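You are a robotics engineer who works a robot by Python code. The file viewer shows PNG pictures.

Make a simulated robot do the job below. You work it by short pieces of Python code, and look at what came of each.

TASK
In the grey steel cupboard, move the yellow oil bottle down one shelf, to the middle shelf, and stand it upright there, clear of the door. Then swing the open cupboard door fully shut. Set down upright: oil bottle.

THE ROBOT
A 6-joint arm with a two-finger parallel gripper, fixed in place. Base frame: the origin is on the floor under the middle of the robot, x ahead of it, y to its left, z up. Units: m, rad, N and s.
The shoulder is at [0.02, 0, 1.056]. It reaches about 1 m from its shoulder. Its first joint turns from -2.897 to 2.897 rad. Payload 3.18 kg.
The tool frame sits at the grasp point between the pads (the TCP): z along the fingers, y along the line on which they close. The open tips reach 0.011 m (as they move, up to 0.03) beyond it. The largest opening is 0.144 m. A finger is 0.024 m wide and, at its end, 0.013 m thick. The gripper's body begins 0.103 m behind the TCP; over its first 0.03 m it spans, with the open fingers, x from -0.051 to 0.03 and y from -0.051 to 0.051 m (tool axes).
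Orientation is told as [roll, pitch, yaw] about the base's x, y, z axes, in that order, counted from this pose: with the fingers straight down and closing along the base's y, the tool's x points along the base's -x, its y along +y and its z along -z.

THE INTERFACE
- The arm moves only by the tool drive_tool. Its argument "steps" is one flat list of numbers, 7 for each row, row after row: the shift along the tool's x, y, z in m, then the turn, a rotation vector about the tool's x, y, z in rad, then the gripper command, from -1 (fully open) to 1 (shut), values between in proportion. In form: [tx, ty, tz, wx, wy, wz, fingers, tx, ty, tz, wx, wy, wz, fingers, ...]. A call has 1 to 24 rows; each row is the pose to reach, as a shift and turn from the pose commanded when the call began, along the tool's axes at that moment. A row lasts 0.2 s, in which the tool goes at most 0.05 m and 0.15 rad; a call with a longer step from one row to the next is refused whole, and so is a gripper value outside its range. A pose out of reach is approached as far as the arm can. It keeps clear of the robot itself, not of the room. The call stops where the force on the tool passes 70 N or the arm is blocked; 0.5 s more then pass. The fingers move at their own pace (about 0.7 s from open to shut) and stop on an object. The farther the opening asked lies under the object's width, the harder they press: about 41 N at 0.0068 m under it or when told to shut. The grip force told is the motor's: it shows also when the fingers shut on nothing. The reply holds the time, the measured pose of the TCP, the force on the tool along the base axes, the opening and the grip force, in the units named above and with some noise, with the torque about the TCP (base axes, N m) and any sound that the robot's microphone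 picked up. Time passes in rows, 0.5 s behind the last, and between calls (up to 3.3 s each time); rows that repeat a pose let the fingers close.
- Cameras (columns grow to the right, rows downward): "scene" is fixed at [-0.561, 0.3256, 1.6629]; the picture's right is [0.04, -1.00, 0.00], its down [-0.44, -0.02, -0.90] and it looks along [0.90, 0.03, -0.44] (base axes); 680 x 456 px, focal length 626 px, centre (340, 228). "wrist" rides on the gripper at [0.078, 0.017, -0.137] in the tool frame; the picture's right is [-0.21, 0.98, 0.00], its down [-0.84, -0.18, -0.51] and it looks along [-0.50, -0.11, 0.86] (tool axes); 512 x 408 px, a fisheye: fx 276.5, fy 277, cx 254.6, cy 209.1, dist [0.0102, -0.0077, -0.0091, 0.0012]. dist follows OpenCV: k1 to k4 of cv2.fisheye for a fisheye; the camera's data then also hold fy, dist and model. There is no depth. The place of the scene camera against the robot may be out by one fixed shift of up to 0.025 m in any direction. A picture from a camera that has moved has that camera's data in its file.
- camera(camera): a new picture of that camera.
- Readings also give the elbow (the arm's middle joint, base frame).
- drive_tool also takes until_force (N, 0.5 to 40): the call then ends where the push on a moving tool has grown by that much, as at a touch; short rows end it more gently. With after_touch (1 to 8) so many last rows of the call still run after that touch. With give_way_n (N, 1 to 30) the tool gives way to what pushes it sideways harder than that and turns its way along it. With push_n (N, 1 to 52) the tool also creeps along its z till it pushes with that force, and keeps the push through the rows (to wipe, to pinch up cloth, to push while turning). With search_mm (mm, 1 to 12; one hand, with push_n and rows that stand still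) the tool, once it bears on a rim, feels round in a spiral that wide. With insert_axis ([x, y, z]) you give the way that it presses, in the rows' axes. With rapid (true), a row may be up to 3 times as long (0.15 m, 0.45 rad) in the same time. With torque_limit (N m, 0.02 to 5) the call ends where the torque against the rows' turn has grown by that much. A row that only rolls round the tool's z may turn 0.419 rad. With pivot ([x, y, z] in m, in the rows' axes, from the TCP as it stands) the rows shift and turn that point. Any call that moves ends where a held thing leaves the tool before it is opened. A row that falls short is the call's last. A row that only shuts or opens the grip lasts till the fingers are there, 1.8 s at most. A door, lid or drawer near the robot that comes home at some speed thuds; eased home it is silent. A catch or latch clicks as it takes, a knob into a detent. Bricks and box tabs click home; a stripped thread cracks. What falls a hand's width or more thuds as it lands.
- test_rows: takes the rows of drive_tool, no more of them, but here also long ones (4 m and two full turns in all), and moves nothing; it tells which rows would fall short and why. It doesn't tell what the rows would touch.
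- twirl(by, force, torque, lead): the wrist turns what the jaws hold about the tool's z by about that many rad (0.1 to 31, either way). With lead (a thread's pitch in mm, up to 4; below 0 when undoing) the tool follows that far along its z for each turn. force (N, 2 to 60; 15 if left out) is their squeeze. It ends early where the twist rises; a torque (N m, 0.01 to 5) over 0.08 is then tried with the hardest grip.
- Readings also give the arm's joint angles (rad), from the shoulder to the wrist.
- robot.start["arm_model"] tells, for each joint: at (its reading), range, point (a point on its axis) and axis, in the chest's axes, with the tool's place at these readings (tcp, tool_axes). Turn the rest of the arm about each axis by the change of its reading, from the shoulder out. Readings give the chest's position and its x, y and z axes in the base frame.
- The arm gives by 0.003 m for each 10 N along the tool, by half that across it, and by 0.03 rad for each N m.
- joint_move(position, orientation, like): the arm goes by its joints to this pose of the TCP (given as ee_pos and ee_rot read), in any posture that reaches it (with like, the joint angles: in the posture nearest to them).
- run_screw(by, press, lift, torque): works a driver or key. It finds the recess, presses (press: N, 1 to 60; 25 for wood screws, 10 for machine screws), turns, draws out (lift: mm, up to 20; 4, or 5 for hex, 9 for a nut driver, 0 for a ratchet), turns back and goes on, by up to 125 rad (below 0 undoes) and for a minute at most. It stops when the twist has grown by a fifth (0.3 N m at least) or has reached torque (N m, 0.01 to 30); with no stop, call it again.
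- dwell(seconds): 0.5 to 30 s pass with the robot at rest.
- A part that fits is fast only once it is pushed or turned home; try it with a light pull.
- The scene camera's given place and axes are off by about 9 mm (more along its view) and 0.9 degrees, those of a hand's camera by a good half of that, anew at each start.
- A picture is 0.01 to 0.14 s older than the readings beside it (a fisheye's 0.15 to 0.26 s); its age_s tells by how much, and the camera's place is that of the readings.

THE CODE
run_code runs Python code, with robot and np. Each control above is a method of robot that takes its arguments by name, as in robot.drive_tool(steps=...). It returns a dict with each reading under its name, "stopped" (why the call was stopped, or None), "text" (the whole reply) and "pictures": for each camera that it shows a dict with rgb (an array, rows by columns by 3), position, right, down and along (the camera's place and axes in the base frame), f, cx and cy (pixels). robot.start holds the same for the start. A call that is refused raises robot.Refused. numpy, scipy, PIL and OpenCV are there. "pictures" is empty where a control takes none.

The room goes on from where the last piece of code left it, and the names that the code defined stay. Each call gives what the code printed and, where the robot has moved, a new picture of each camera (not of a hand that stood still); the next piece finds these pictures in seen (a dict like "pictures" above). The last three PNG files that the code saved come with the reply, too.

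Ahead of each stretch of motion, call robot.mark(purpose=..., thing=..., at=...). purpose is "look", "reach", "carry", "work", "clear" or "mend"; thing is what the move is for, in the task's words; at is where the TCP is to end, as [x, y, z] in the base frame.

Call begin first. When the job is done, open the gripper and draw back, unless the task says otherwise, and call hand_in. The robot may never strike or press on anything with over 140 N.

Request:
begin()

```text
The code runs in /workdir/runs/start0.
t: 0.0
ee_pos: [0.4338, 0.0656, 0.9563]
ee_rot: [0.001, 0.001, -0.002]
wrist_force: [-0.7, -0.1, -0.5]
ft_torque: [0.0, -0.02, 0.0]
grip_width: 0.1436
finger_force: 0.0
joint angles: [-0.155, 0.281, 0.0, 2.039, 0.0, 0.822, 0.157]
elbow: [0.1625, 0.0235, 1.4223]
chest position: [-0.0005, 0.0001, 1.0569]
chest axes: [[1.0, 0.0, 0.0], [0.0, 1.0, 0.0], [0.0, 0.0, 1.0]]
at 0 s; pictures: scene, wrist
```

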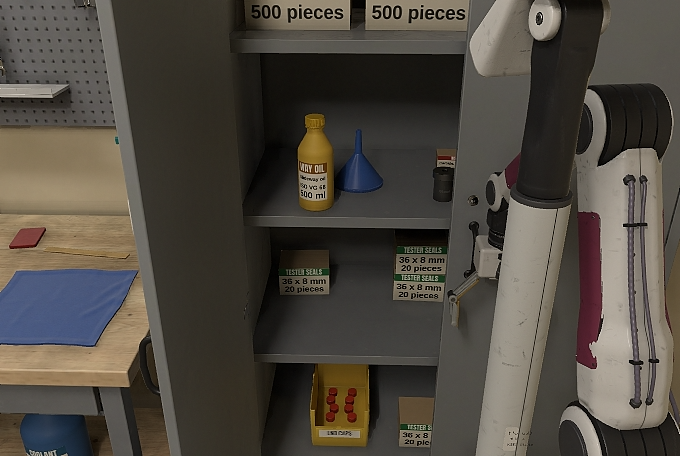

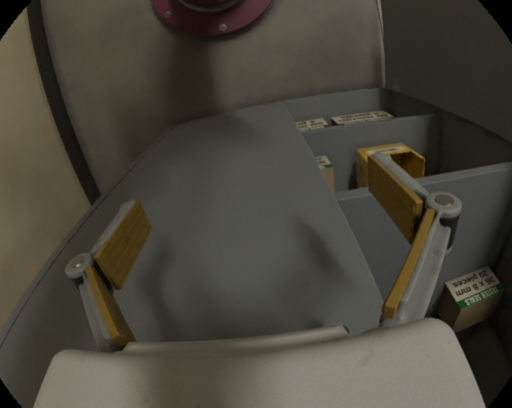

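```python
from PIL import Image
import cv2
print(robot.start.keys())
print(robot.start['arm_model'])
for k,p in robot.start['pictures'].items():
    print(k,{a:b for a,b in p.items() if a!='rgb'})
S0=robot.start['pictures']['scene'];W0=robot.start['pictures']['wrist']
def save(p,name,box=None,s=2,gamma=0.7):
    a=p['rgb'] if isinstance(p,dict) else p
    a=(255*(np.asarray(a)/255.)**gamma).astype(np.uint8)
    im=Image.fromarray(a)
    if box: im=im.crop(box)
    im=im.resize((im.width*s,im.height*s),Image.BICUBIC); im.save(name)
save(S0,'a.png');save(W0,'b.png');save(S0,'c.png',(220,90,520,390),4)
```

```text
dict_keys(['stopped', 'text', 't', 'ee_pos', 'ee_rot', 'wrist_force', 'ft_torque', 'grip_width', 'finger_force', 'joint angles', 'elbow', 'chest position', 'chest axes', 'pictures', 'arm_model'])
{'at': [-0.15621, 0.2817, 0.0, 2.03785, -0.00017, 0.82205, 0.15621], 'range': [[-2.86234, 2.86234], [-1.46608, 2.05949], [0.0, 0.0], [0.03491, 2.56563], [-2.86234, 2.86234], [-2.00713, 0.95993], [-3.00197, 3.00197]], 'point': [[0.02, 0.0, -0.1684], [0.02, 0.0, 0.0], [0.0524, 0.0051, 0.1134], [0.1644, 0.0227, 0.3673], [0.268, 0.039, 0.3221], [0.4336, 0.0651, 0.1663], [0.4336, 0.0651, 0.0963]], 'axis': [[0.0, 0.0, -1.0], [-0.1555, 0.9878, 0.0], [0.0, 0.0, 0.0], [-0.1555, 0.9878, 0.0], [0.7237, 0.1139, -0.6807], [-0.1556, 0.9878, -0.0001], [0.0, -0.0001, -1.0]], 'slides': [False, False, False, False, False, False, False], 'tcp': [0.4336, 0.0651, -0.0997], 'tool_axes': [[-1.0, 0.0, 0.0], [0.0, 1.0, -0.0001], [0.0, -0.0001, -1.0]]}
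scene {'position': array([-0.561 ,  0.3256,  1.6629]), 'right': array([ 0.0353, -0.9994,  0.    ]), 'down': array([-0.4444, -0.0157, -0.8957]), 'along': array([ 0.8951,  0.0316, -0.4447]), 'f': 626.4, 'cx': 340.0, 'cy': 228.0, 'age_s': 0.129}
wrist {'position': array([0.356 , 0.082 , 1.0938]), 'right': array([2.102e-01, 9.777e-01, 2.000e-04]), 'down': array([ 0.8424, -0.1813,  0.5076]), 'along': array([ 0.4963, -0.1065, -0.8616]), 'f': 276.5, 'cx': 254.6, 'cy': 209.1, 'fy': 277.0, 'dist': array([ 0.0102, -0.0077, -0.0091,  0.0012]), 'model': 'fisheye', 'age_s': 0.212}
at 0 s; pictures: a.png, b.png, c.png
```

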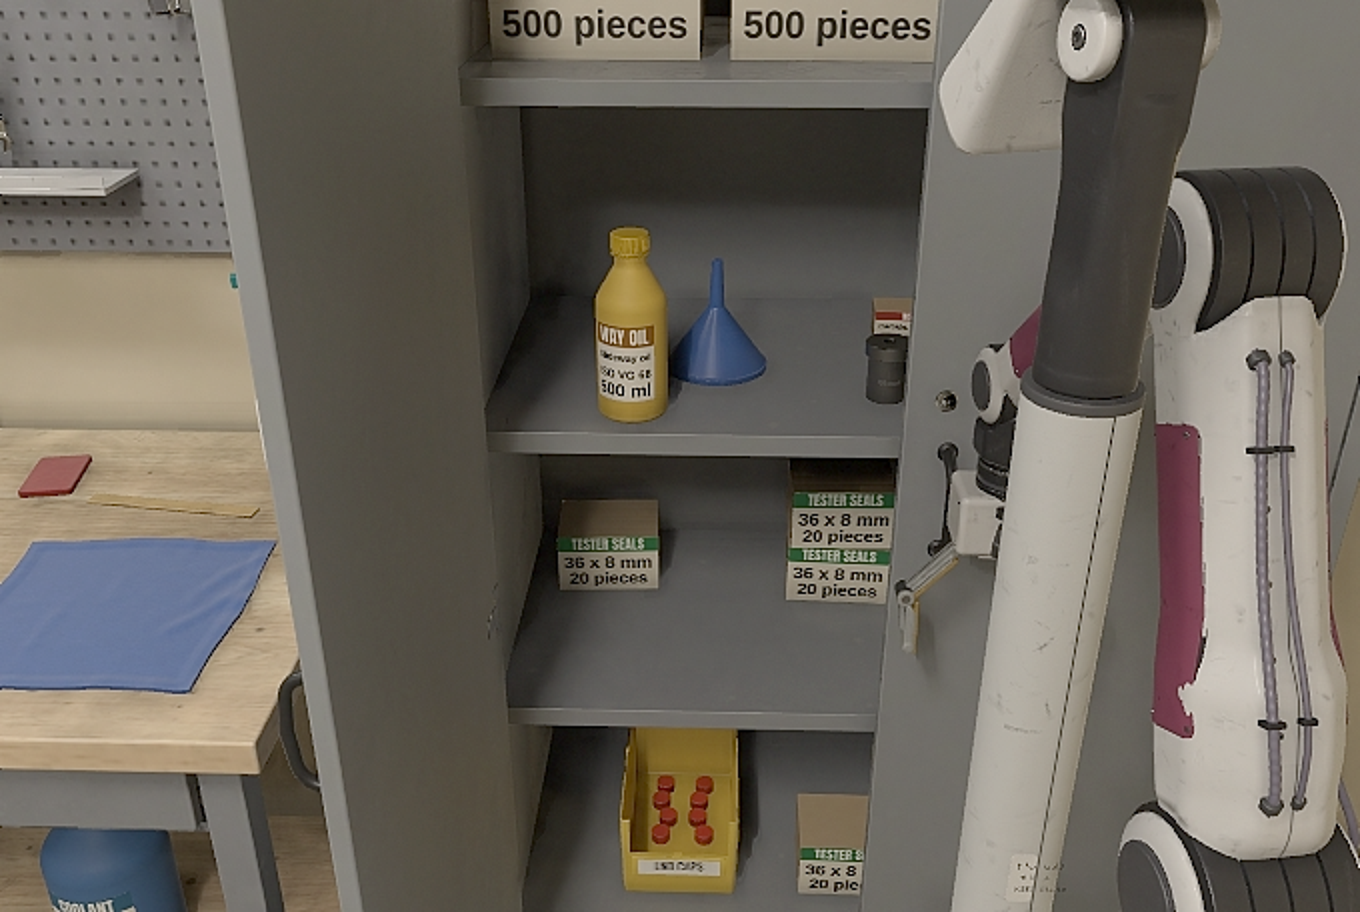

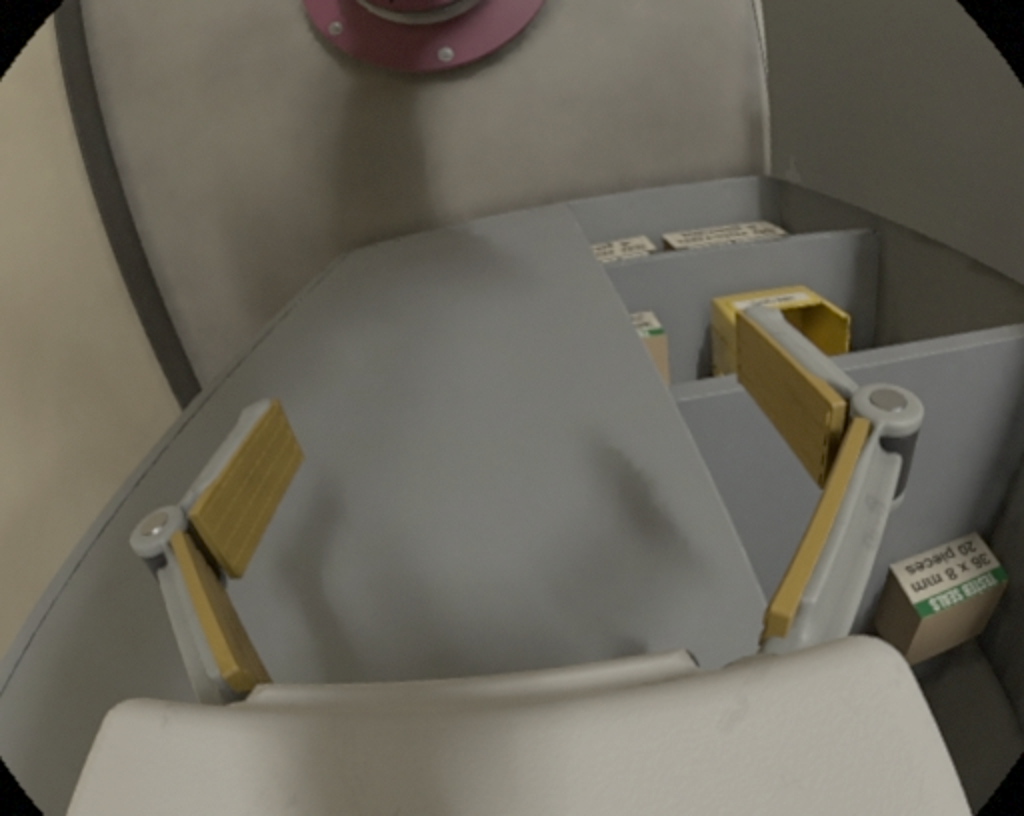

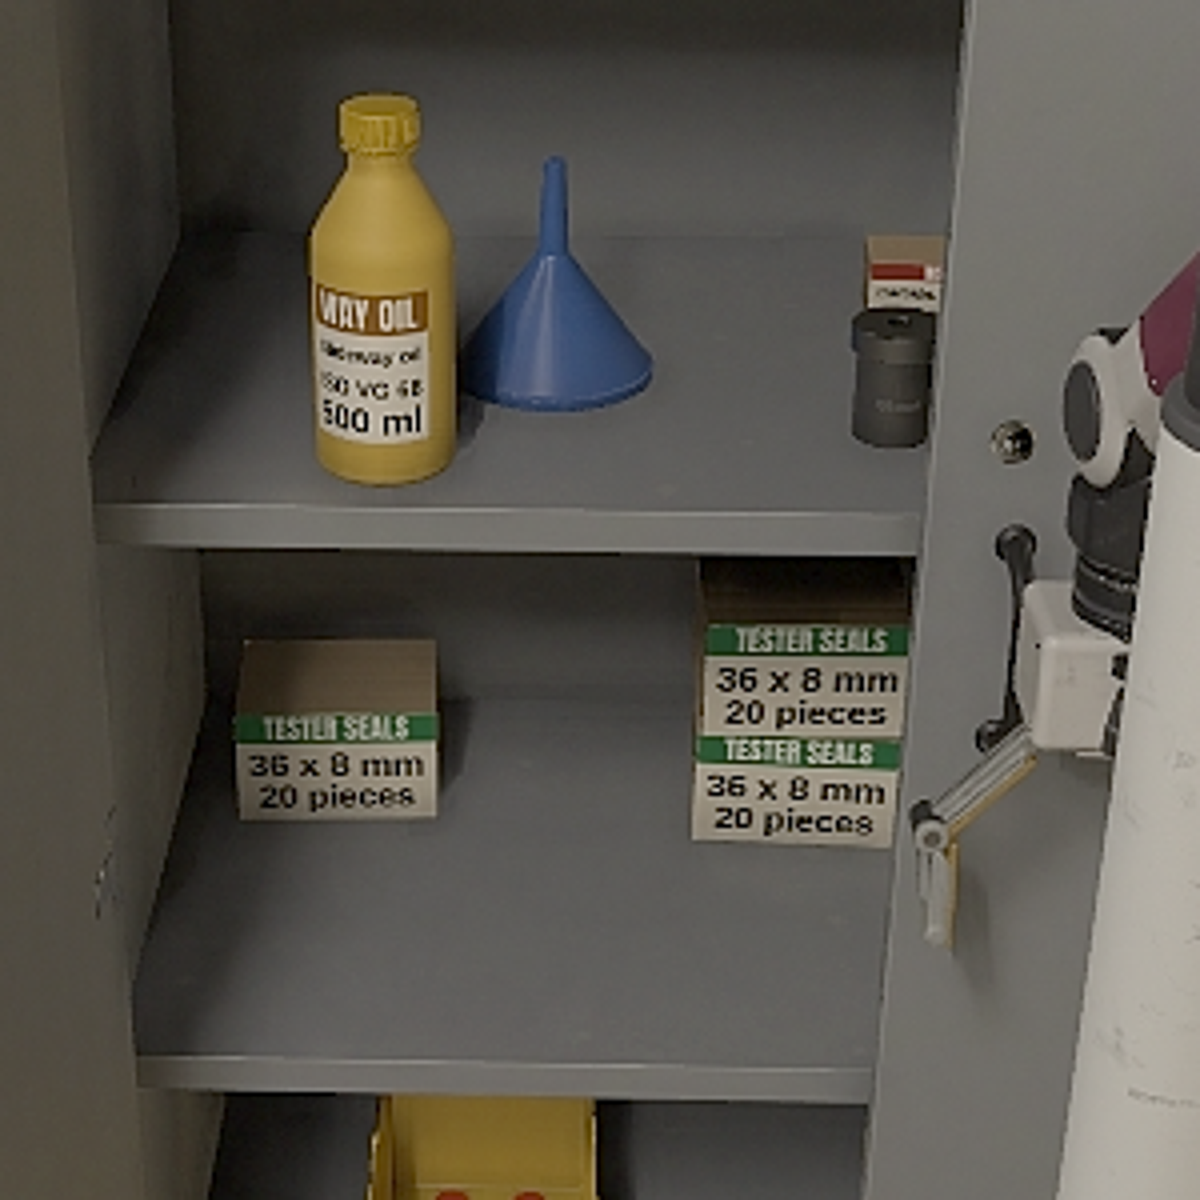

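```python
def avg(cam,n=6):
    ps=[robot.camera(camera=cam)['pictures'][cam] for _ in range(n)]
    p=dict(ps[-1]); p['rgb']=np.mean([q['rgb'].astype(float) for q in ps],0)
    for k in ['position','right','down','along']: p[k]=np.mean([q[k] for q in ps],0)
    return p
S0=avg('scene');W0=avg('wrist')
def ray(p,u,v):
    if p.get('model')=='fisheye':
        x=(u-p['cx'])/p['f'];y=(v-p['cy'])/p['fy'];rd=np.hypot(x,y);th=rd;k=p['dist']
        for _ in range(30): th=rd/(1+k[0]*th**2+k[1]*th**4+k[2]*th**6+k[3]*th**8)
        d=np.array([np.sin(th)*x/rd,np.sin(th)*y/rd,np.cos(th)])
    else: d=np.array([(u-p['cx'])/p['f'],(v-p['cy'])/p['f'],1])
    d=d[0]*p['right']+d[1]*p['down']+d[2]*p['along']
    return np.array(p['position']),d/np.linalg.norm(d)
def proj(p,X):
    d=np.array(X)-p['position'];x,y,z=d@p['right'],d@p['down'],d@p['along']
    if p.get('model')=='fisheye':
        r=np.hypot(x,y);th=np.arctan2(r,z);k=p['dist'];rd=th*(1+k[0]*th**2+k[1]*th**4+k[2]*th**6+k[3]*th**8)
        return np.array([p['cx']+p['f']*rd*x/r,p['cy']+p['fy']*rd*y/r]).T
    return np.array([p['cx']+p['f']*x/z,p['cy']+p['f']*y/z]).T
def tri(*rs):
    A=np.zeros((3,3));b=np.zeros(3)
    for o,d in rs: M=np.eye(3)-np.outer(d,d);A+=M;b+=M@o
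    X=np.linalg.solve(A,b);return X,[float(np.linalg.norm(np.cross(X-o,d)).round(4)) for o,d in rs]
def hit(r,ax,val): o,d=r;return o+d*(val-o[ax])/d[ax]
np.set_printoptions(precision=4,suppress=True)
save(W0,'a.png',(272,60,512,340),5);save(S0,'b.png',(230,230,470,456),5);save(S0,'c.png',(60,0,290,456),3,0.5)
```

```text
at 0 s; pictures: a.png, b.png, c.png
```

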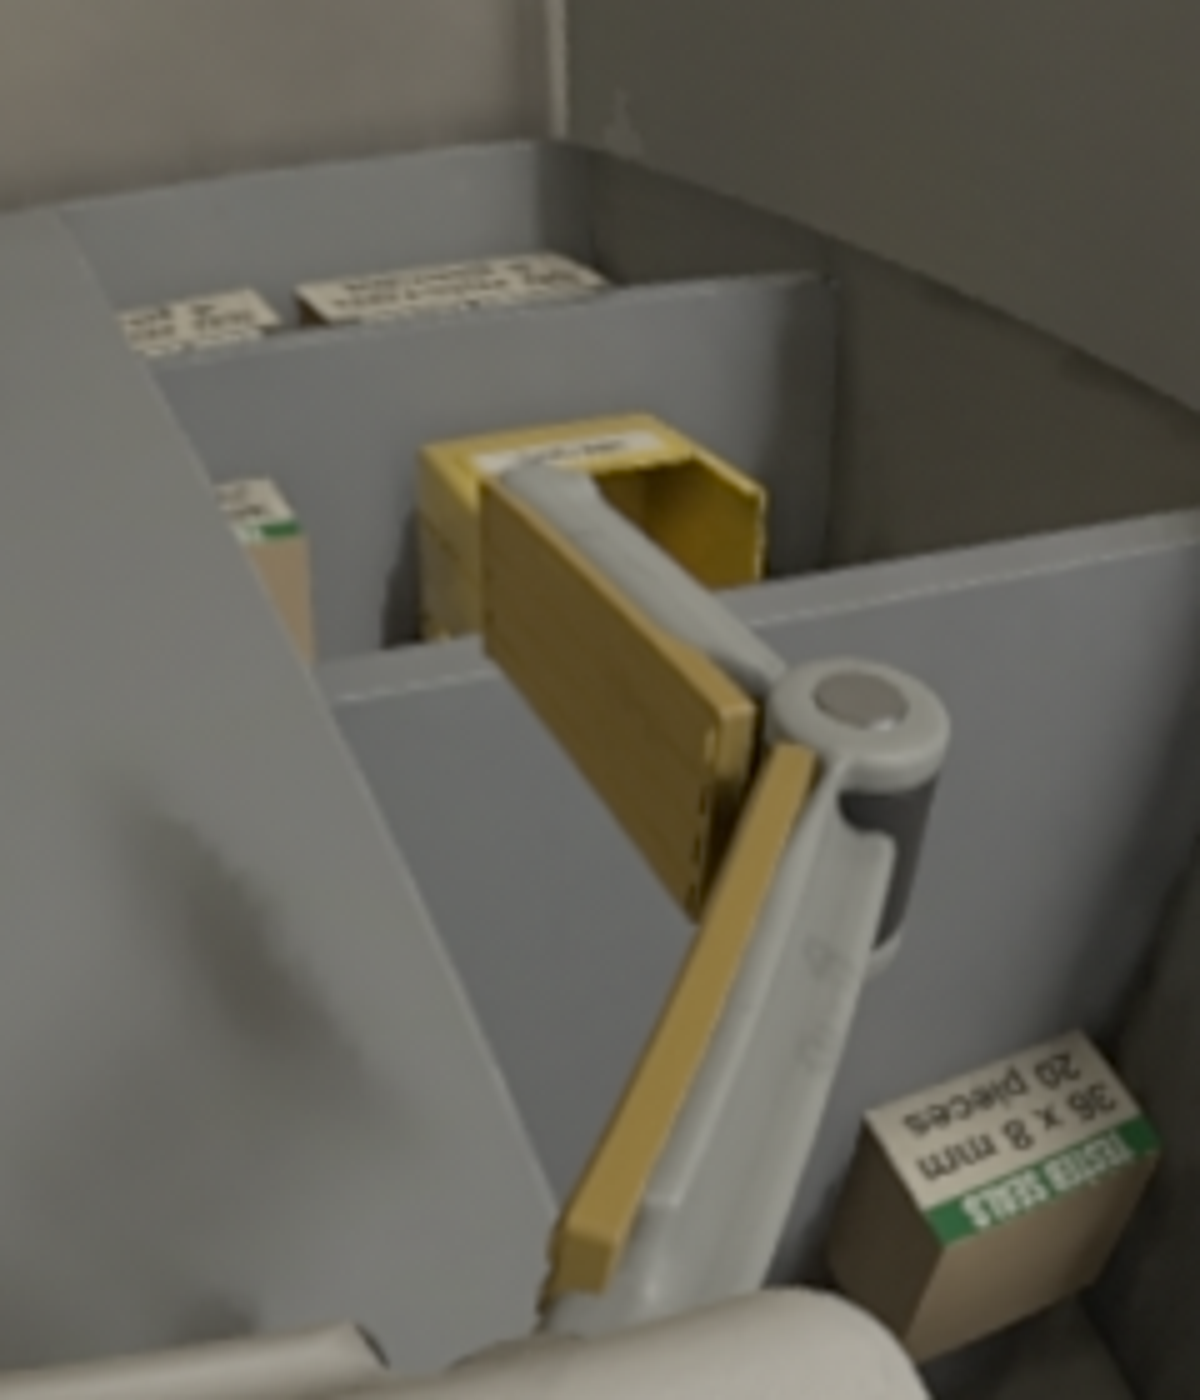

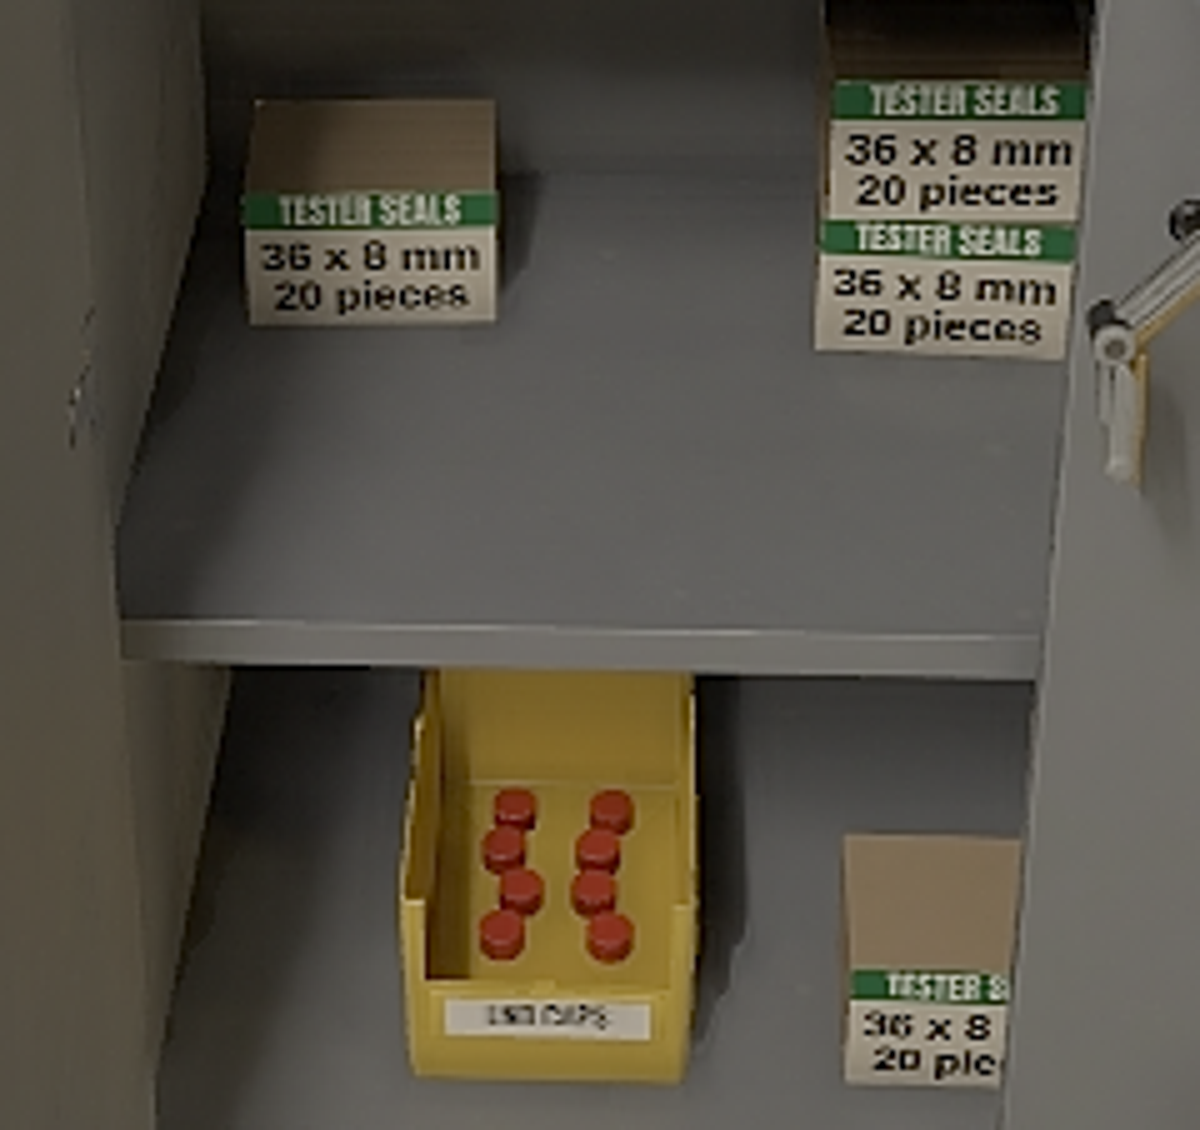

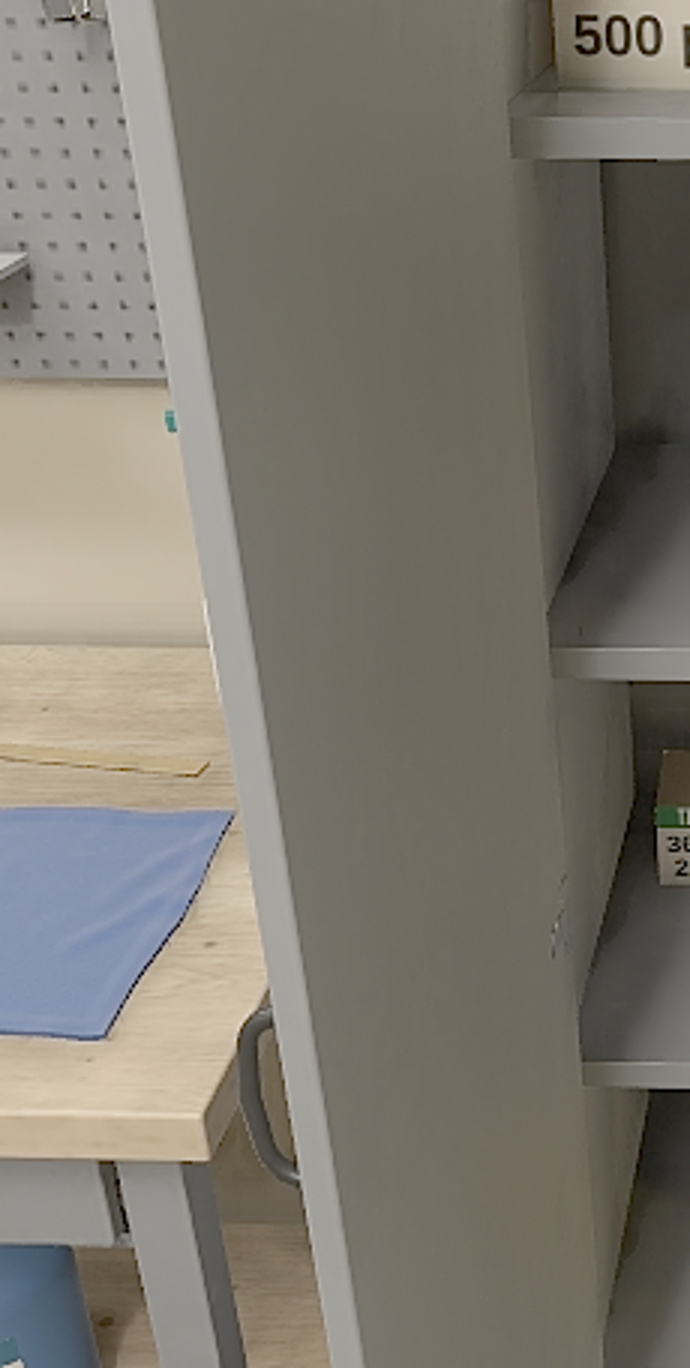

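```python
sw=lambda u,v:ray(W0,272+u/5-.5,60+v/5-.5)
ss=lambda u,v:ray(S0,230+u/5-.5,230+v/5-.5)
pairs={'boxBL':((251,324),(1078,1031)),'boxBR':((496,320),(864,1114)),'boxTL':((243,196),(1163,1148)),'boxTR':((496,191),(946,1246)),
'binBL':((413,1078),(648,414)),'binBR':((684,1083),(421,448)),'b2BL':((846,1083),(268,479)),'b2TL':((851,969),(303,534)),'binTL':((403,900),(765,493))}
for k,(a,b) in pairs.items(): print(k,tri(ss(*a),sw(*b)))
print('finger tip',proj(S0,[0.4338,0.0656+0.078,0.9563-0.011]),230+1120/5,230+482/5)
print('floor', hit(sw(560,140),2,0.05),hit(sw(55,210),2,0.05),hit(ray(W0,174,126),2,0.05),hit(ray(W0,379,0),2,0.05))
```

```text
boxBL (array([0.8153, 0.5308, 0.7686]), [0.013, 0.013])
boxBR (array([0.8218, 0.4024, 0.7682]), [0.0143, 0.0143])
boxTL (array([0.8208, 0.5338, 0.8436]), [0.0119, 0.0119])
boxTR (array([0.8265, 0.4041, 0.8437]), [0.0138, 0.0138])
binBL (array([0.6167, 0.4317, 0.4494]), [0.0104, 0.0104])
binBR (array([0.6097, 0.2938, 0.4613]), [0.0087, 0.0087])
b2BL (array([0.6098, 0.212 , 0.4656]), [0.0082, 0.0082])
b2TL (array([0.6101, 0.2117, 0.5398]), [0.0096, 0.0096])
binTL (array([0.6187, 0.4355, 0.565 ]), [0.0104, 0.0104])
finger tip [452.9192 333.9025] 454.0 326.4
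floor [0.5247 0.5615 0.05  ] [0.525  0.1523 0.05  ] [ 0.5225 -0.2762  0.05  ] [0.1698 0.5979 0.05  ]
at 0 s; pictures: none, as the robot has not moved
```

```python
from scipy.spatial.transform import Rotation as Rot, Slerp
from scipy.optimize import least_squares
AM=robot.start['arm_model'];CH=np.array([0,0,1.056])
AT=np.array(AM['at']);PT=np.array(AM['point'])+CH;AX=np.array(AM['axis']);RG=np.array(AM['range'])
R0=np.diag([-1.,1,-1])
def fk(q,full=False):
    R=np.eye(3);t=np.zeros(3);pts=[];Ts=[]
    for i in range(7):
        pts.append(R@PT[i]+t)
        if i!=2:
            Ri=Rot.from_rotvec(AX[i]/np.linalg.norm(AX[i])*(q[i]-AT[i])).as_matrix()
            t=t+R@(PT[i]-Ri@PT[i]);R=R@Ri
        Ts.append((R,t))
    p=R@(np.array(AM['tcp'])+CH)+t
    return (p,R@R0,np.array(pts),Ts) if full else (p,R@R0)
IDX=[0,1,3,4,5,6]
def ik(p,R,q0):
    def f(x):
        q=np.zeros(7);q[IDX]=x;a,b=fk(q)
        return np.r_[a-p,0.3*Rot.from_matrix(b@R.T).as_rotvec()]
    s=least_squares(f,np.clip(np.array(q0)[IDX],RG[IDX,0]+1e-4,RG[IDX,1]-1e-4),bounds=(RG[IDX,0],RG[IDX,1]))
    q=np.zeros(7);q[IDX]=s.x;return q,np.linalg.norm(s.fun)
def Rtool(yaw,dip,roll=0):  # deg; dip below horizontal
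    return Rot.from_euler('z',yaw,degrees=True).as_matrix()@Rot.from_euler('y',-(90-dip),degrees=True).as_matrix()@R0@Rot.from_euler('z',roll,degrees=True).as_matrix()
for q4 in [0.035,0.3,0.6,1,2.04,2.4,2.565]:
    q=AT.copy();q[3]=q4;print(q4,np.linalg.norm(fk(q,True)[2][5]-PT[1]))
print('handle foot',tri(ray(S0,467,274),ray(W0,345,328)))
for xf in [0.53,0.55,0.57]:
    print(xf,[hit(ray(S0,*uv),0,xf) for uv in [(340,39),(340,52),(340,217),(340,227),(340,355),(340,364)]])
print('door edge',[hit(ray(S0,*uv),0,0.525) for uv in [(466,40),(452,215),(438,360),(473,200),(474,226),(467,274)]])
for z in [1.07,1.09,1.11]: print('bottle',hit(ray(S0,316,210.5),2,z))
save(S0,'a.png',(420,140,540,350),6); save(S0,'b.png',(280,100,400,235),8)
```

```text
0.035 0.7311422708411447
0.3 0.733209818685684
0.6 0.7201391489592797
1 0.6778220248581545
2.04 0.44989117211036983
2.4 0.3400363310875141
2.565 0.2862087519864337
handle foot (array([0.515 , 0.1089, 1.0121]), [0.0167, 0.0167])
0.53 [array([0.53  , 0.3641, 1.478 ]), array([0.53  , 0.3641, 1.4564]), array([0.53  , 0.3641, 1.1446]), array([0.53  , 0.3641, 1.123 ]), array([0.53  , 0.3641, 0.8141]), array([0.53  , 0.3641, 0.7897])]
0.55 [array([0.55  , 0.3648, 1.4746]), array([0.55  , 0.3648, 1.4526]), array([0.55  , 0.3648, 1.1351]), array([0.55  , 0.3648, 1.1131]), array([0.55  , 0.3648, 0.7985]), array([0.55  , 0.3648, 0.7737])]
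0.57 [array([0.57  , 0.3655, 1.4712]), array([0.57  , 0.3655, 1.4489]), array([0.57  , 0.3655, 1.1256]), array([0.57  , 0.3655, 1.1033]), array([0.57  , 0.3655, 0.783 ]), array([0.57  , 0.3655, 0.7577])]
door edge [array([0.525 , 0.1529, 1.4785]), array([0.525 , 0.1506, 1.1547]), array([0.525 , 0.1533, 0.8104]), array([0.525 , 0.1138, 1.1865]), array([0.525 , 0.1068, 1.1321]), array([0.525 , 0.1106, 1.0254])]
bottle [0.7192 0.425  1.07  ]
bottle [0.676  0.4216 1.09  ]
bottle [0.6328 0.4183 1.11  ]
at 0 s; pictures: a.png, b.png
```

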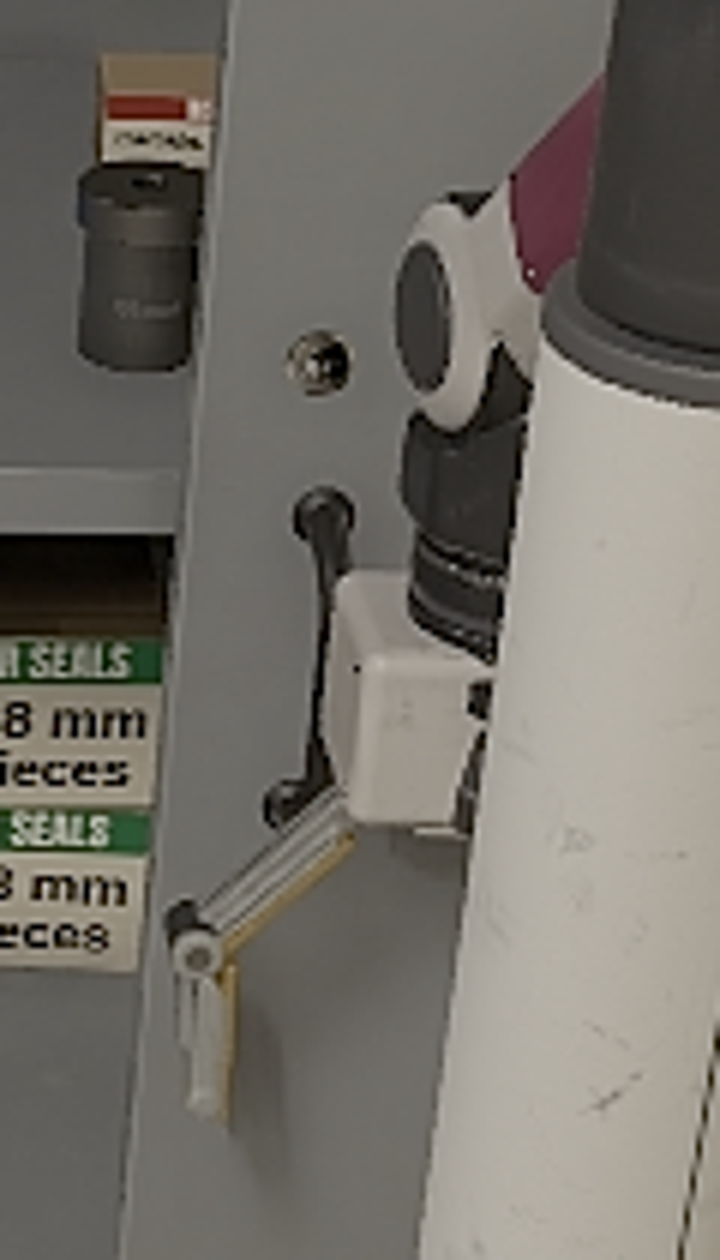

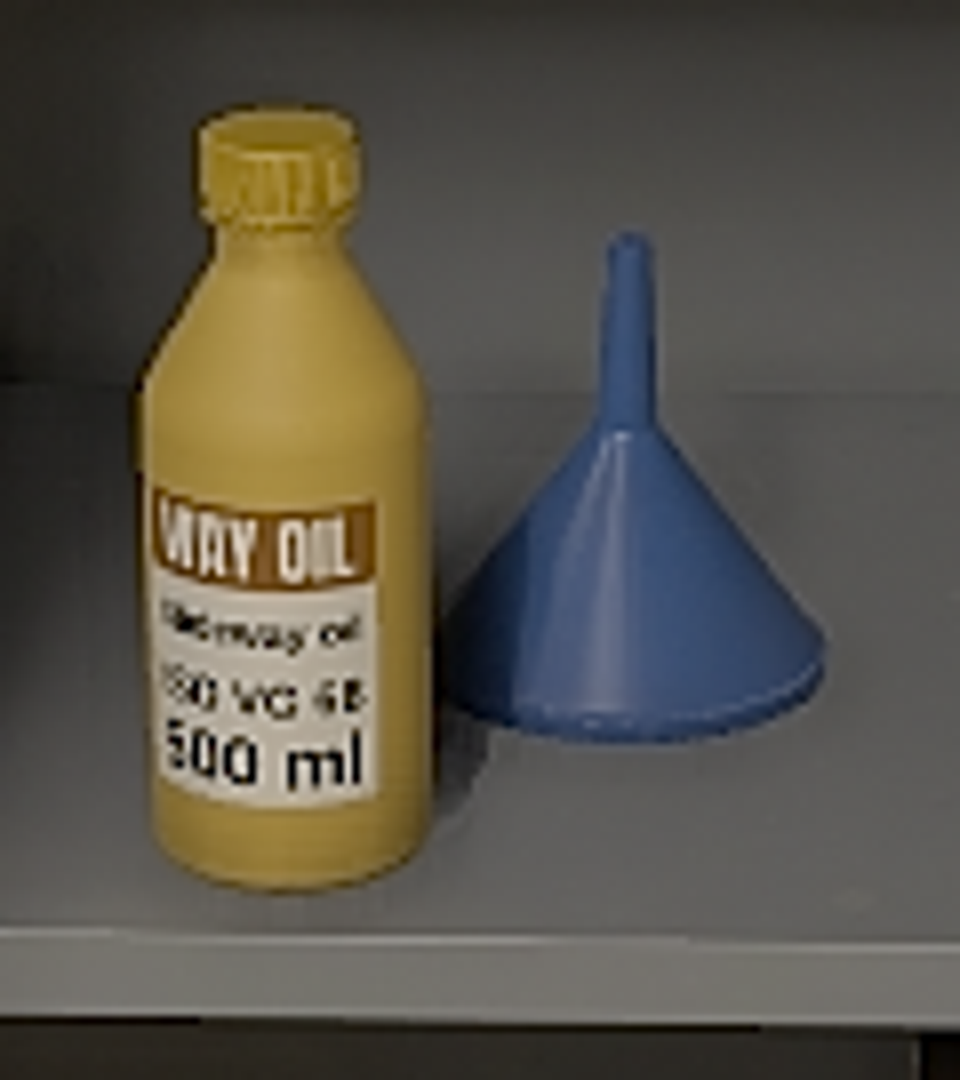

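```python
def adj(p,x):
    q=dict(p);R=Rot.from_rotvec(x[3:6]).as_matrix();q['position']=p['position']+x[:3]
    for k in ['right','down','along']: q[k]=R@p[k]
    return q
def adjw(p,x,Rt): return adj(p,np.r_[Rt@x[:3],Rt@x[3:6]])
obs=[(np.array([230+a[0]/5-.5,230+a[1]/5-.5]),np.array([272+b[0]/5-.5,60+b[1]/5-.5])) for a,b in pairs.values()]
obs+= [(np.array([420+198/6-.5,140+957/6-.5]),np.array([272+860/5-.5,60+700/5-.5])),(np.array([420+205/6-.5,140+1118/6-.5]),np.array([272+525/5-.5,60+462/5-.5]))]
X0=np.array([tri(ray(S0,*a),ray(W0,*b))[0] for a,b in obs])
def vert(p,a,b):
    n=np.cross(ray(p,*a)[1],ray(p,*b)[1]);return n[2]/np.linalg.norm(n)
def res(x):
    S=adj(S0,x[:6]);W=adjw(W0,x[6:12],R0);X=x[12:].reshape(-1,3);r=[]
    for (a,b),P in zip(obs,X): r+=list((proj(S,P)-a)/0.6)+list((proj(W,P)-b)/0.8)
    r+=list(x[:3]/0.015)+list(x[3:6]/0.012)+list(x[6:9]/0.004)+list(x[9:12]/0.007)
    r+=[(X[9,0]-0.418)/0.003,(X[10,0]-0.423)/0.003,(X[10,2]-0.9453)/0.003,(X[10,1]-0.145)/0.003]
    r+=[(X[0,2]-X[1,2])/.001,(X[4,2]-X[5,2])/.001,(X[5,2]-X[6,2])/.002]+list((X[0,:2]-X[2,:2])/.001)+list((X[1,:2]-X[3,:2])/.001)+list((X[6,:2]-X[7,:2])/.001)
    r+=[vert(S,(111,0),(180,455))/0.003,vert(S,(466,40),(430,455))/0.004]
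    return np.array(r)
sol=least_squares(res,np.r_[np.zeros(12),X0.ravel()]);print(sol.x[:12],sol.cost);print(sol.x[12:].reshape(-1,3))
XS=sol.x[:6];XW=sol.x[6:12]
S=adj(S0,XS);W=adjw(W0,XW,R0);zm=sol.x[12:].reshape(-1,3)[0,2]
print('mid shelf front',[hit(ray(S,*uv),2,zm) for uv in [(255,354),(437,357)]],[hit(ray(W,*uv),2,zm) for uv in [(338,200),(510,167.5)]])
xf=hit(ray(S,340,355.3),2,zm)[0]
print([hit(ray(S,*uv),0,xf) for uv in [(340,39),(340,52),(340,216.6),(340,227)]])
zu=hit(ray(S,340,216.6),0,xf)[2]
bf=hit(ray(S,316,210.7),2,zu);print('bottle front',bf,[hit(ray(S,*uv),0,bf[0]+0.035) for uv in [(297,160),(333.3,160),(314.5,115.5),(297,148)]])
print('funnel',hit(ray(S,359,192.5),2,zu),hit(ray(S,383,183),2,zu))
for z in [0.03,0.08]:print('floor',[hit(ray(W,*uv),2,z) for uv in [(383.5,87.5),(282.5,101.5),(174,126),(379,0)]])
print('door edge dir',[hit(ray(S,111,0),0,x) for x in (0.1,0.13)],[hit(ray(S,95,0),0,x) for x in (0.1,0.13)])
print('handle',[hit(ray(S,*uv),0,0.16) for uv in [(150,338),(140,355),(159,392)]])
```

```text
[-0.01    0.006  -0.0133 -0.0014  0.0045 -0.0045 -0.0016  0.001  -0.0003
  0.0019 -0.0045 -0.0024] 4.329612240773233
[[0.8114 0.5314 0.7585]
 [0.8176 0.4027 0.7585]
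 [0.8114 0.5315 0.8365]
 [0.8175 0.4027 0.8369]
 [0.6256 0.4393 0.4174]
 [0.6262 0.2994 0.4175]
 [0.6295 0.2149 0.4172]
 [0.6296 0.215  0.4948]
 [0.6257 0.4425 0.5385]
 [0.42   0.1514 1.0075]
 [0.4205 0.1442 0.9456]]
mid shelf front [array([0.5613, 0.5578, 0.7585]), array([0.5639, 0.1472, 0.7585])] [array([0.5631, 0.1609, 0.7585]), array([0.5635, 0.5143, 0.7585])]
[array([0.5629, 0.3663, 1.4521]), array([0.5629, 0.3663, 1.4297]), array([0.5629, 0.3659, 1.1055]), array([0.5629, 0.3658, 1.0822])]
bottle front [0.5891 0.4158 1.1055] [array([0.6241, 0.4552, 1.2022]), array([0.6241, 0.3814, 1.2031]), array([0.6241, 0.418 , 1.2953]), array([0.6241, 0.4544, 1.2278])]
funnel [0.6858 0.3282 1.1055] [0.7415 0.2742 1.1055]
floor [array([0.5332, 0.5703, 0.03  ]), array([0.5347, 0.1531, 0.03  ]), array([ 0.5332, -0.2843,  0.03  ]), array([0.1716, 0.6057, 0.03  ])]
floor [array([0.5249, 0.5474, 0.08  ]), array([0.5264, 0.1498, 0.08  ]), array([ 0.525, -0.267,  0.08 ]), array([0.1804, 0.5811, 0.08  ])]
door edge dir [array([0.1  , 0.587, 1.57 ]), array([0.13  , 0.5984, 1.5665])] [array([0.1   , 0.6036, 1.5699]), array([0.13  , 0.6157, 1.5664])]
handle [array([0.16  , 0.629 , 1.0993]), array([0.16  , 0.6481, 1.0681]), array([0.16  , 0.6289, 0.9985])]
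at 0 s; pictures: none, as the robot has not moved
```

```python
def pose_of(r): return np.array(r['ee_pos']),Rot.from_euler('xyz',r['ee_rot']).as_matrix()@R0
CMD=fk(AT);Q=AT.copy()
def rows_of(path,base=None):
    p0,Rb=base or CMD;out=[]
    for p,R,g in path: out+=list(Rb.T@(p-p0))+list(Rot.from_matrix(Rb.T@R).as_rotvec())+[g]
    return [float(x) for x in out]
def check(path,q=None,base=None):
    q=Q if q is None else q;pp,Rp=base or CMD
    for p,R,g in path:
        q,e=ik(p,R,q);pts=fk(q,True)[2]
        print(p.round(3),'d %.3f a %.3f e %.4f'%(np.linalg.norm(p-pp),Rot.from_matrix(Rp.T@R).magnitude(),e),q[IDX].round(2),'W',pts[5].round(2),'fR',(p+R@[0,-.09,.011]).round(3),'fL',(p+R@[0,.09,.011]).round(3));pp,Rp=p,R
    return q
def go(path,**kw):
    global CMD,Q,last
    last=robot.drive_tool(steps=rows_of(path),**kw);print(last['text'])
    CMD=pose_of(last) if last['stopped'] else path[-1][:2]
    Q=np.array(last['joint angles']);return last
ease=lambda s:0.5-0.5*np.cos(np.pi*np.clip(s,0,1))
def trap(s,a=0.25):
    s=np.clip(s,0,1);v=1/(1-a)
    return v*s*s/(2*a) if s<a else (1-v*(1-s)**2/(2*a) if s>1-a else v*(s-a/2))
RGp=Rtool(15,10);B=np.array([0.624,0.418,1.195])
pre=B-0.15*RGp[:,2]
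q1,e=ik(pre,RGp,[-0.9,0.2,0,2.1,0.8,-0.8,-0.5]);print(pre,q1,e)
path=[];N=18
for i in range(1,N+1):
    s=trap(i/N);q=AT+(q1-AT)*s
    lead=1-(1-s)**2.5
    for j in (1,3): q[j]=AT[j]+(q1[j]-AT[j])*lead
    q[0]=AT[0]+(q1[0]-AT[0])*(1-(1-s)**1.3)
    q[5]=AT[5]+(q1[5]-AT[5])*s**1.15
    path.append((*fk(q),-1))
check(path);print(robot.test_rows(steps=rows_of(path))['text'])
```

```text
[0.4813 0.3798 1.221 ] [-0.9822  0.1199  0.      2.1068  1.121  -0.806  -0.8107] 2.591794168164273e-10
[0.434 0.071 0.957] d 0.006 a 0.015 e 0.0000 [-0.17  0.28  2.04  0.01  0.82  0.15] W [0.43 0.07 1.22] fR [ 0.435 -0.019  0.946] fL [0.433 0.161 0.947]
[0.437 0.088 0.961] d 0.018 a 0.048 e 0.0000 [-0.19  0.27  2.04  0.04  0.79  0.12] W [0.43 0.08 1.23] fR [ 0.441 -0.002  0.947] fL [0.434 0.178 0.952]
[0.442 0.116 0.966] d 0.030 a 0.083 e 0.0000 [-0.23  0.25  2.05  0.08  0.74  0.08] W [0.42 0.1  1.23] fR [0.452 0.028 0.949] fL [0.435 0.207 0.962]
[0.45  0.156 0.976] d 0.041 a 0.118 e 0.0000 [-0.29  0.23  2.06  0.15  0.66  0.03] W [0.41 0.12 1.24] fR [0.467 0.069 0.955] fL [0.437 0.245 0.976]
[0.458 0.203 0.992] d 0.051 a 0.145 e 0.0000 [-0.37  0.21  2.07  0.23  0.56 -0.04] W [0.39 0.14 1.24] fR [0.483 0.12  0.967] fL [0.438 0.292 0.996]
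[0.465 0.249 1.01 ] d 0.050 a 0.144 e 0.0000 [-0.44  0.19  2.08  0.31  0.45 -0.11] W [0.38 0.17 1.25] fR [0.498 0.169 0.983] fL [0.438 0.336 1.018]
[0.469 0.291 1.032] d 0.047 a 0.138 e 0.0000 [-0.51  0.17  2.08  0.39  0.33 -0.18] W [0.36 0.19 1.25] fR [0.509 0.214 1.004] fL [0.438 0.375 1.041]
[0.472 0.327 1.055] d 0.044 a 0.130 e 0.0000 [-0.58  0.16  2.09  0.48  0.21 -0.26] W [0.34 0.21 1.26] fR [0.518 0.254 1.028] fL [0.437 0.41  1.065]
[0.474 0.358 1.079] d 0.039 a 0.123 e 0.0000 [-0.65  0.15  2.09  0.56  0.09 -0.33] W [0.33 0.23 1.26] fR [0.524 0.287 1.054] fL [0.436 0.44  1.09 ]
[0.475 0.383 1.104] d 0.035 a 0.116 e 0.0000 [-0.71  0.14  2.1   0.64 -0.04 -0.4 ] W [0.31 0.25 1.26] fR [0.528 0.313 1.081] fL [0.436 0.464 1.114]
[0.475 0.4   1.129] d 0.030 a 0.110 e 0.0000 [-0.77  0.13  2.1   0.73 -0.17 -0.47] W [0.29 0.26 1.26] fR [0.529 0.33  1.109] fL [0.437 0.482 1.137]
[0.476 0.411 1.152] d 0.026 a 0.106 e 0.0000 [-0.83  0.13  2.1   0.81 -0.3  -0.54] W [0.28 0.28 1.27] fR [0.529 0.339 1.136] fL [0.439 0.493 1.159]
[0.476 0.414 1.174] d 0.022 a 0.105 e 0.0000 [-0.88  0.12  2.11  0.89 -0.43 -0.61] W [0.26 0.29 1.27] fR [0.527 0.34  1.161] fL [0.443 0.498 1.179]
[0.477 0.41  1.193] d 0.019 a 0.104 e 0.0000 [-0.92  0.12  2.11  0.97 -0.56 -0.68] W [0.25 0.3  1.27] fR [0.524 0.332 1.184] fL [0.449 0.496 1.196]
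[0.478 0.401 1.206] d 0.016 a 0.087 e 0.0000 [-0.95  0.12  2.11  1.04 -0.67 -0.74] W [0.24 0.31 1.27] fR [0.52  0.321 1.2  ] fL [0.456 0.489 1.207]
[0.479 0.391 1.215] d 0.013 a 0.067 e 0.0000 [-0.97  0.12  2.11  1.08 -0.74 -0.78] W [0.23 0.31 1.27] fR [0.517 0.308 1.211] fL [0.462 0.48  1.214]
[0.481 0.383 1.22 ] d 0.009 a 0.043 e 0.0000 [-0.98  0.12  2.11  1.11 -0.79 -0.8 ] W [0.23 0.31 1.27] fR [0.515 0.299 1.217] fL [0.466 0.473 1.218]
[0.481 0.38  1.221] d 0.004 a 0.015 e 0.0000 [-0.98  0.12  2.11  1.12 -0.81 -0.81] W [0.23 0.31 1.27] fR [0.515 0.296 1.219] fL [0.468 0.47  1.219]
every row is in reach
at 0 s; pictures: scene, wrist
```

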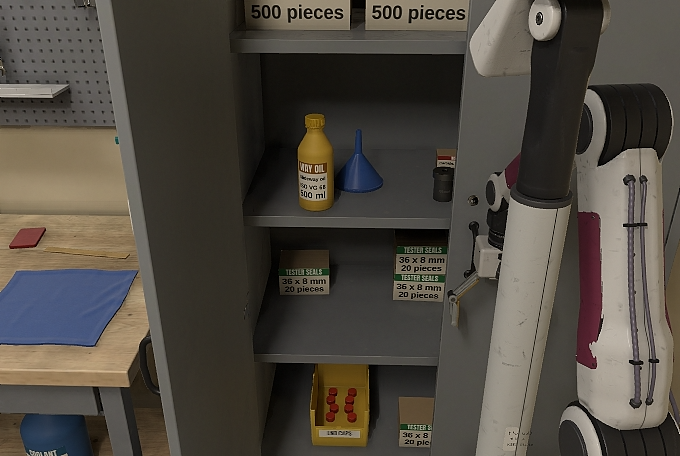

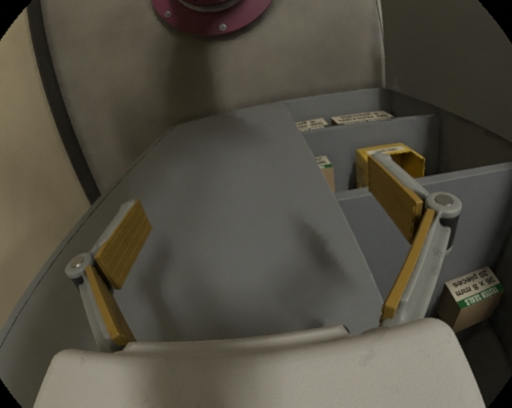

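```python
pre=B-0.16*RGp[:,2]
q1,e=ik(pre,RGp,q1)
path=[];N=20
for i in range(1,N+1):
    s=trap(i/N,0.2);q=AT+(q1-AT)*s
    lead=1-(1-s)**2.5;bump=s*(1-s)**1.6/0.177
    for j in (1,3): q[j]=AT[j]+(q1[j]-AT[j])*lead
    q[1]-=0.09*bump;q[3]+=0.11*bump
    q[0]=AT[0]+(q1[0]-AT[0])*(1-(1-s)**1.2)
    s5=s+0.11*np.sin(2*np.pi*s)*np.sin(np.pi*s)**2
    for j in (4,6): q[j]=AT[j]+(q1[j]-AT[j])*s5
    path.append((*fk(q),-1))
check(path);print([ (p+R@[-0.051,-0.051,-0.103]).round(3) for p,R,g in path[:10]]);print(robot.test_rows(steps=rows_of(path))['text'])
```

```text
[0.434 0.07  0.958] d 0.005 a 0.018 e 0.0000 [-0.16  0.27  2.04  0.01  0.81  0.15] W [0.43 0.07 1.22] fR [ 0.435 -0.02   0.946] fL [0.433 0.16  0.947]
[0.435 0.086 0.962] d 0.016 a 0.053 e 0.0000 [-0.19  0.25  2.06  0.04  0.77  0.13] W [0.42 0.08 1.23] fR [ 0.439 -0.004  0.948] fL [0.432 0.176 0.954]
[0.436 0.111 0.969] d 0.026 a 0.088 e 0.0000 [-0.23  0.22  2.09  0.08  0.71  0.09] W [0.41 0.09 1.23] fR [0.445 0.022 0.952] fL [0.43  0.201 0.965]
[0.439 0.146 0.981] d 0.037 a 0.122 e 0.0000 [-0.28  0.18  2.13  0.16  0.62  0.02] W [0.39 0.11 1.24] fR [0.454 0.059 0.96 ] fL [0.427 0.236 0.981]
[0.441 0.184 0.997] d 0.042 a 0.135 e 0.0000 [-0.34  0.14  2.16  0.25  0.51 -0.06] W [0.37 0.12 1.25] fR [0.465 0.1   0.972] fL [0.424 0.273 1.002]
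[0.444 0.22  1.014] d 0.040 a 0.128 e 0.0000 [-0.4   0.11  2.18  0.35  0.41 -0.14] W [0.35 0.14 1.25] fR [0.474 0.139 0.987] fL [0.422 0.308 1.023]
[0.448 0.251 1.033] d 0.037 a 0.118 e 0.0000 [-0.46  0.08  2.2   0.44  0.31 -0.22] W [0.33 0.16 1.25] fR [0.484 0.173 1.005] fL [0.422 0.337 1.043]
[0.452 0.278 1.052] d 0.033 a 0.109 e 0.0000 [-0.52  0.07  2.21  0.5   0.21 -0.27] W [0.32 0.17 1.26] fR [0.493 0.201 1.025] fL [0.423 0.363 1.063]
[0.456 0.301 1.072] d 0.031 a 0.103 e 0.0000 [-0.58  0.06  2.21  0.54  0.1  -0.31] W [0.31 0.19 1.26] fR [0.501 0.226 1.046] fL [0.424 0.385 1.082]
[0.46  0.323 1.093] d 0.030 a 0.100 e 0.0000 [-0.63  0.05  2.21  0.57  0.   -0.33] W [0.3  0.2  1.26] fR [0.508 0.25  1.069] fL [0.426 0.407 1.102]
[0.463 0.344 1.114] d 0.030 a 0.098 e 0.0000 [-0.69  0.05  2.21  0.59 -0.1  -0.35] W [0.28 0.22 1.26] fR [0.514 0.272 1.093] fL [0.428 0.427 1.123]
[0.465 0.363 1.136] d 0.029 a 0.093 e 0.0000 [-0.74  0.05  2.2   0.64 -0.2  -0.39] W [0.27 0.23 1.27] fR [0.518 0.292 1.117] fL [0.429 0.446 1.144]
[0.467 0.379 1.157] d 0.026 a 0.087 e 0.0000 [-0.79  0.06  2.19  0.7  -0.31 -0.45] W [0.26 0.25 1.27] fR [0.52  0.307 1.141] fL [0.432 0.462 1.164]
[0.469 0.389 1.175] d 0.021 a 0.081 e 0.0000 [-0.84  0.06  2.17  0.79 -0.41 -0.52] W [0.25 0.26 1.27] fR [0.521 0.315 1.162] fL [0.436 0.473 1.181]
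[0.471 0.393 1.19 ] d 0.016 a 0.079 e 0.0000 [-0.89  0.08  2.16  0.89 -0.51 -0.61] W [0.25 0.28 1.27] fR [0.52  0.317 1.18 ] fL [0.441 0.479 1.195]
[0.472 0.393 1.203] d 0.012 a 0.079 e 0.0000 [-0.93  0.09  2.14  0.98 -0.61 -0.69] W [0.24 0.29 1.27] fR [0.516 0.315 1.195] fL [0.447 0.48  1.205]
[0.472 0.389 1.212] d 0.010 a 0.071 e 0.0000 [-0.97  0.09  2.13  1.06 -0.7  -0.75] W [0.23 0.3  1.27] fR [0.512 0.308 1.207] fL [0.452 0.478 1.213]
[0.472 0.384 1.218] d 0.008 a 0.053 e 0.0000 [-0.99  0.1   2.13  1.1  -0.77 -0.79] W [0.22 0.31 1.27] fR [0.509 0.302 1.215] fL [0.455 0.473 1.218]
[0.472 0.379 1.222] d 0.006 a 0.034 e 0.0000 [-1.    0.1   2.13  1.13 -0.81 -0.81] W [0.22 0.31 1.27] fR [0.506 0.296 1.219] fL [0.458 0.469 1.22 ]
[0.472 0.377 1.223] d 0.003 a 0.012 e 0.0000 [-1.    0.1   2.13  1.14 -0.82 -0.82] W [0.22 0.31 1.27] fR [0.506 0.293 1.221] fL [0.459 0.467 1.221]
[array([0.484, 0.019, 1.061]), array([0.483, 0.033, 1.066]), array([0.48 , 0.056, 1.074]), array([0.476, 0.087, 1.086]), array([0.472, 0.12 , 1.101]), array([0.468, 0.151, 1.117]), array([0.464, 0.178, 1.134]), array([0.46 , 0.201, 1.152]), array([0.456, 0.221, 1.169]), array([0.452, 0.241, 1.187])]
every row is in reach
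at 0 s; pictures: scene, wrist
```

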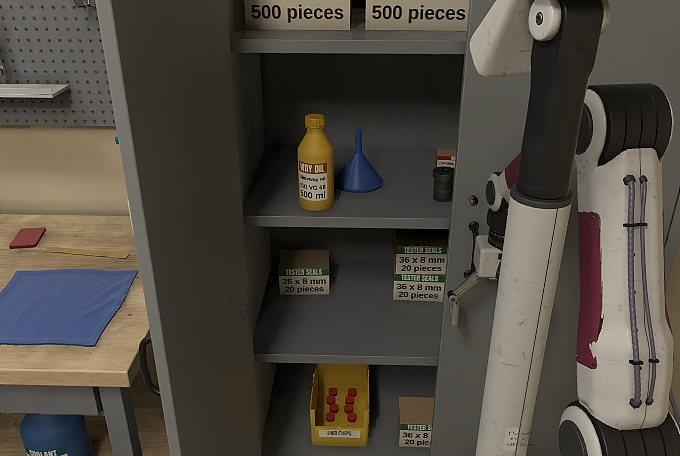

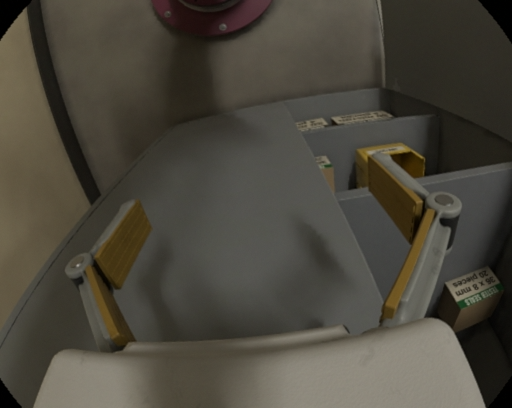

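```python
off=[0.003,0.008,0.012,0.014,0.013,0.010,0.006,0.003,0.001]+[0]*11
path=[(p-[o,0,0],R,g) for (p,R,g),o in zip(path,off)]
t=robot.test_rows(steps=rows_of(path))['text'];print(t)
if 'every row' in t:
    robot.mark(purpose='reach',thing='yellow oil bottle',at=[float(x) for x in pre])
    go(path);S1=avg('scene',4);W1=avg('wrist',4);P1=pose_of(last)
    save(W1,'a.png',None,3)
```

```text
every row is in reach
t: 4.4
ee_pos: [0.4707, 0.3788, 1.2221]
ee_rot: [-0.024, -1.397, 0.285]
wrist_force: [-0.5, -0.7, 0.4]
ft_torque: [0.03, -0.04, 0.04]
grip_width: 0.1436
finger_force: 0.1
joint angles: [-1.0, 0.101, 0.0, 2.126, 1.136, -0.817, -0.822]
elbow: [0.0627, 0.0643, 1.4428]
joints allow a turn about the tool's z of: [3.84, -2.094]
chest position: [-0.0005, 0.0001, 1.0569]
chest axes: [[1.0, 0.0, 0.0], [0.0, 1.0, 0.0], [0.0, 0.0, 1.0]]
at 4 s; pictures: scene, wrist, a.png
```

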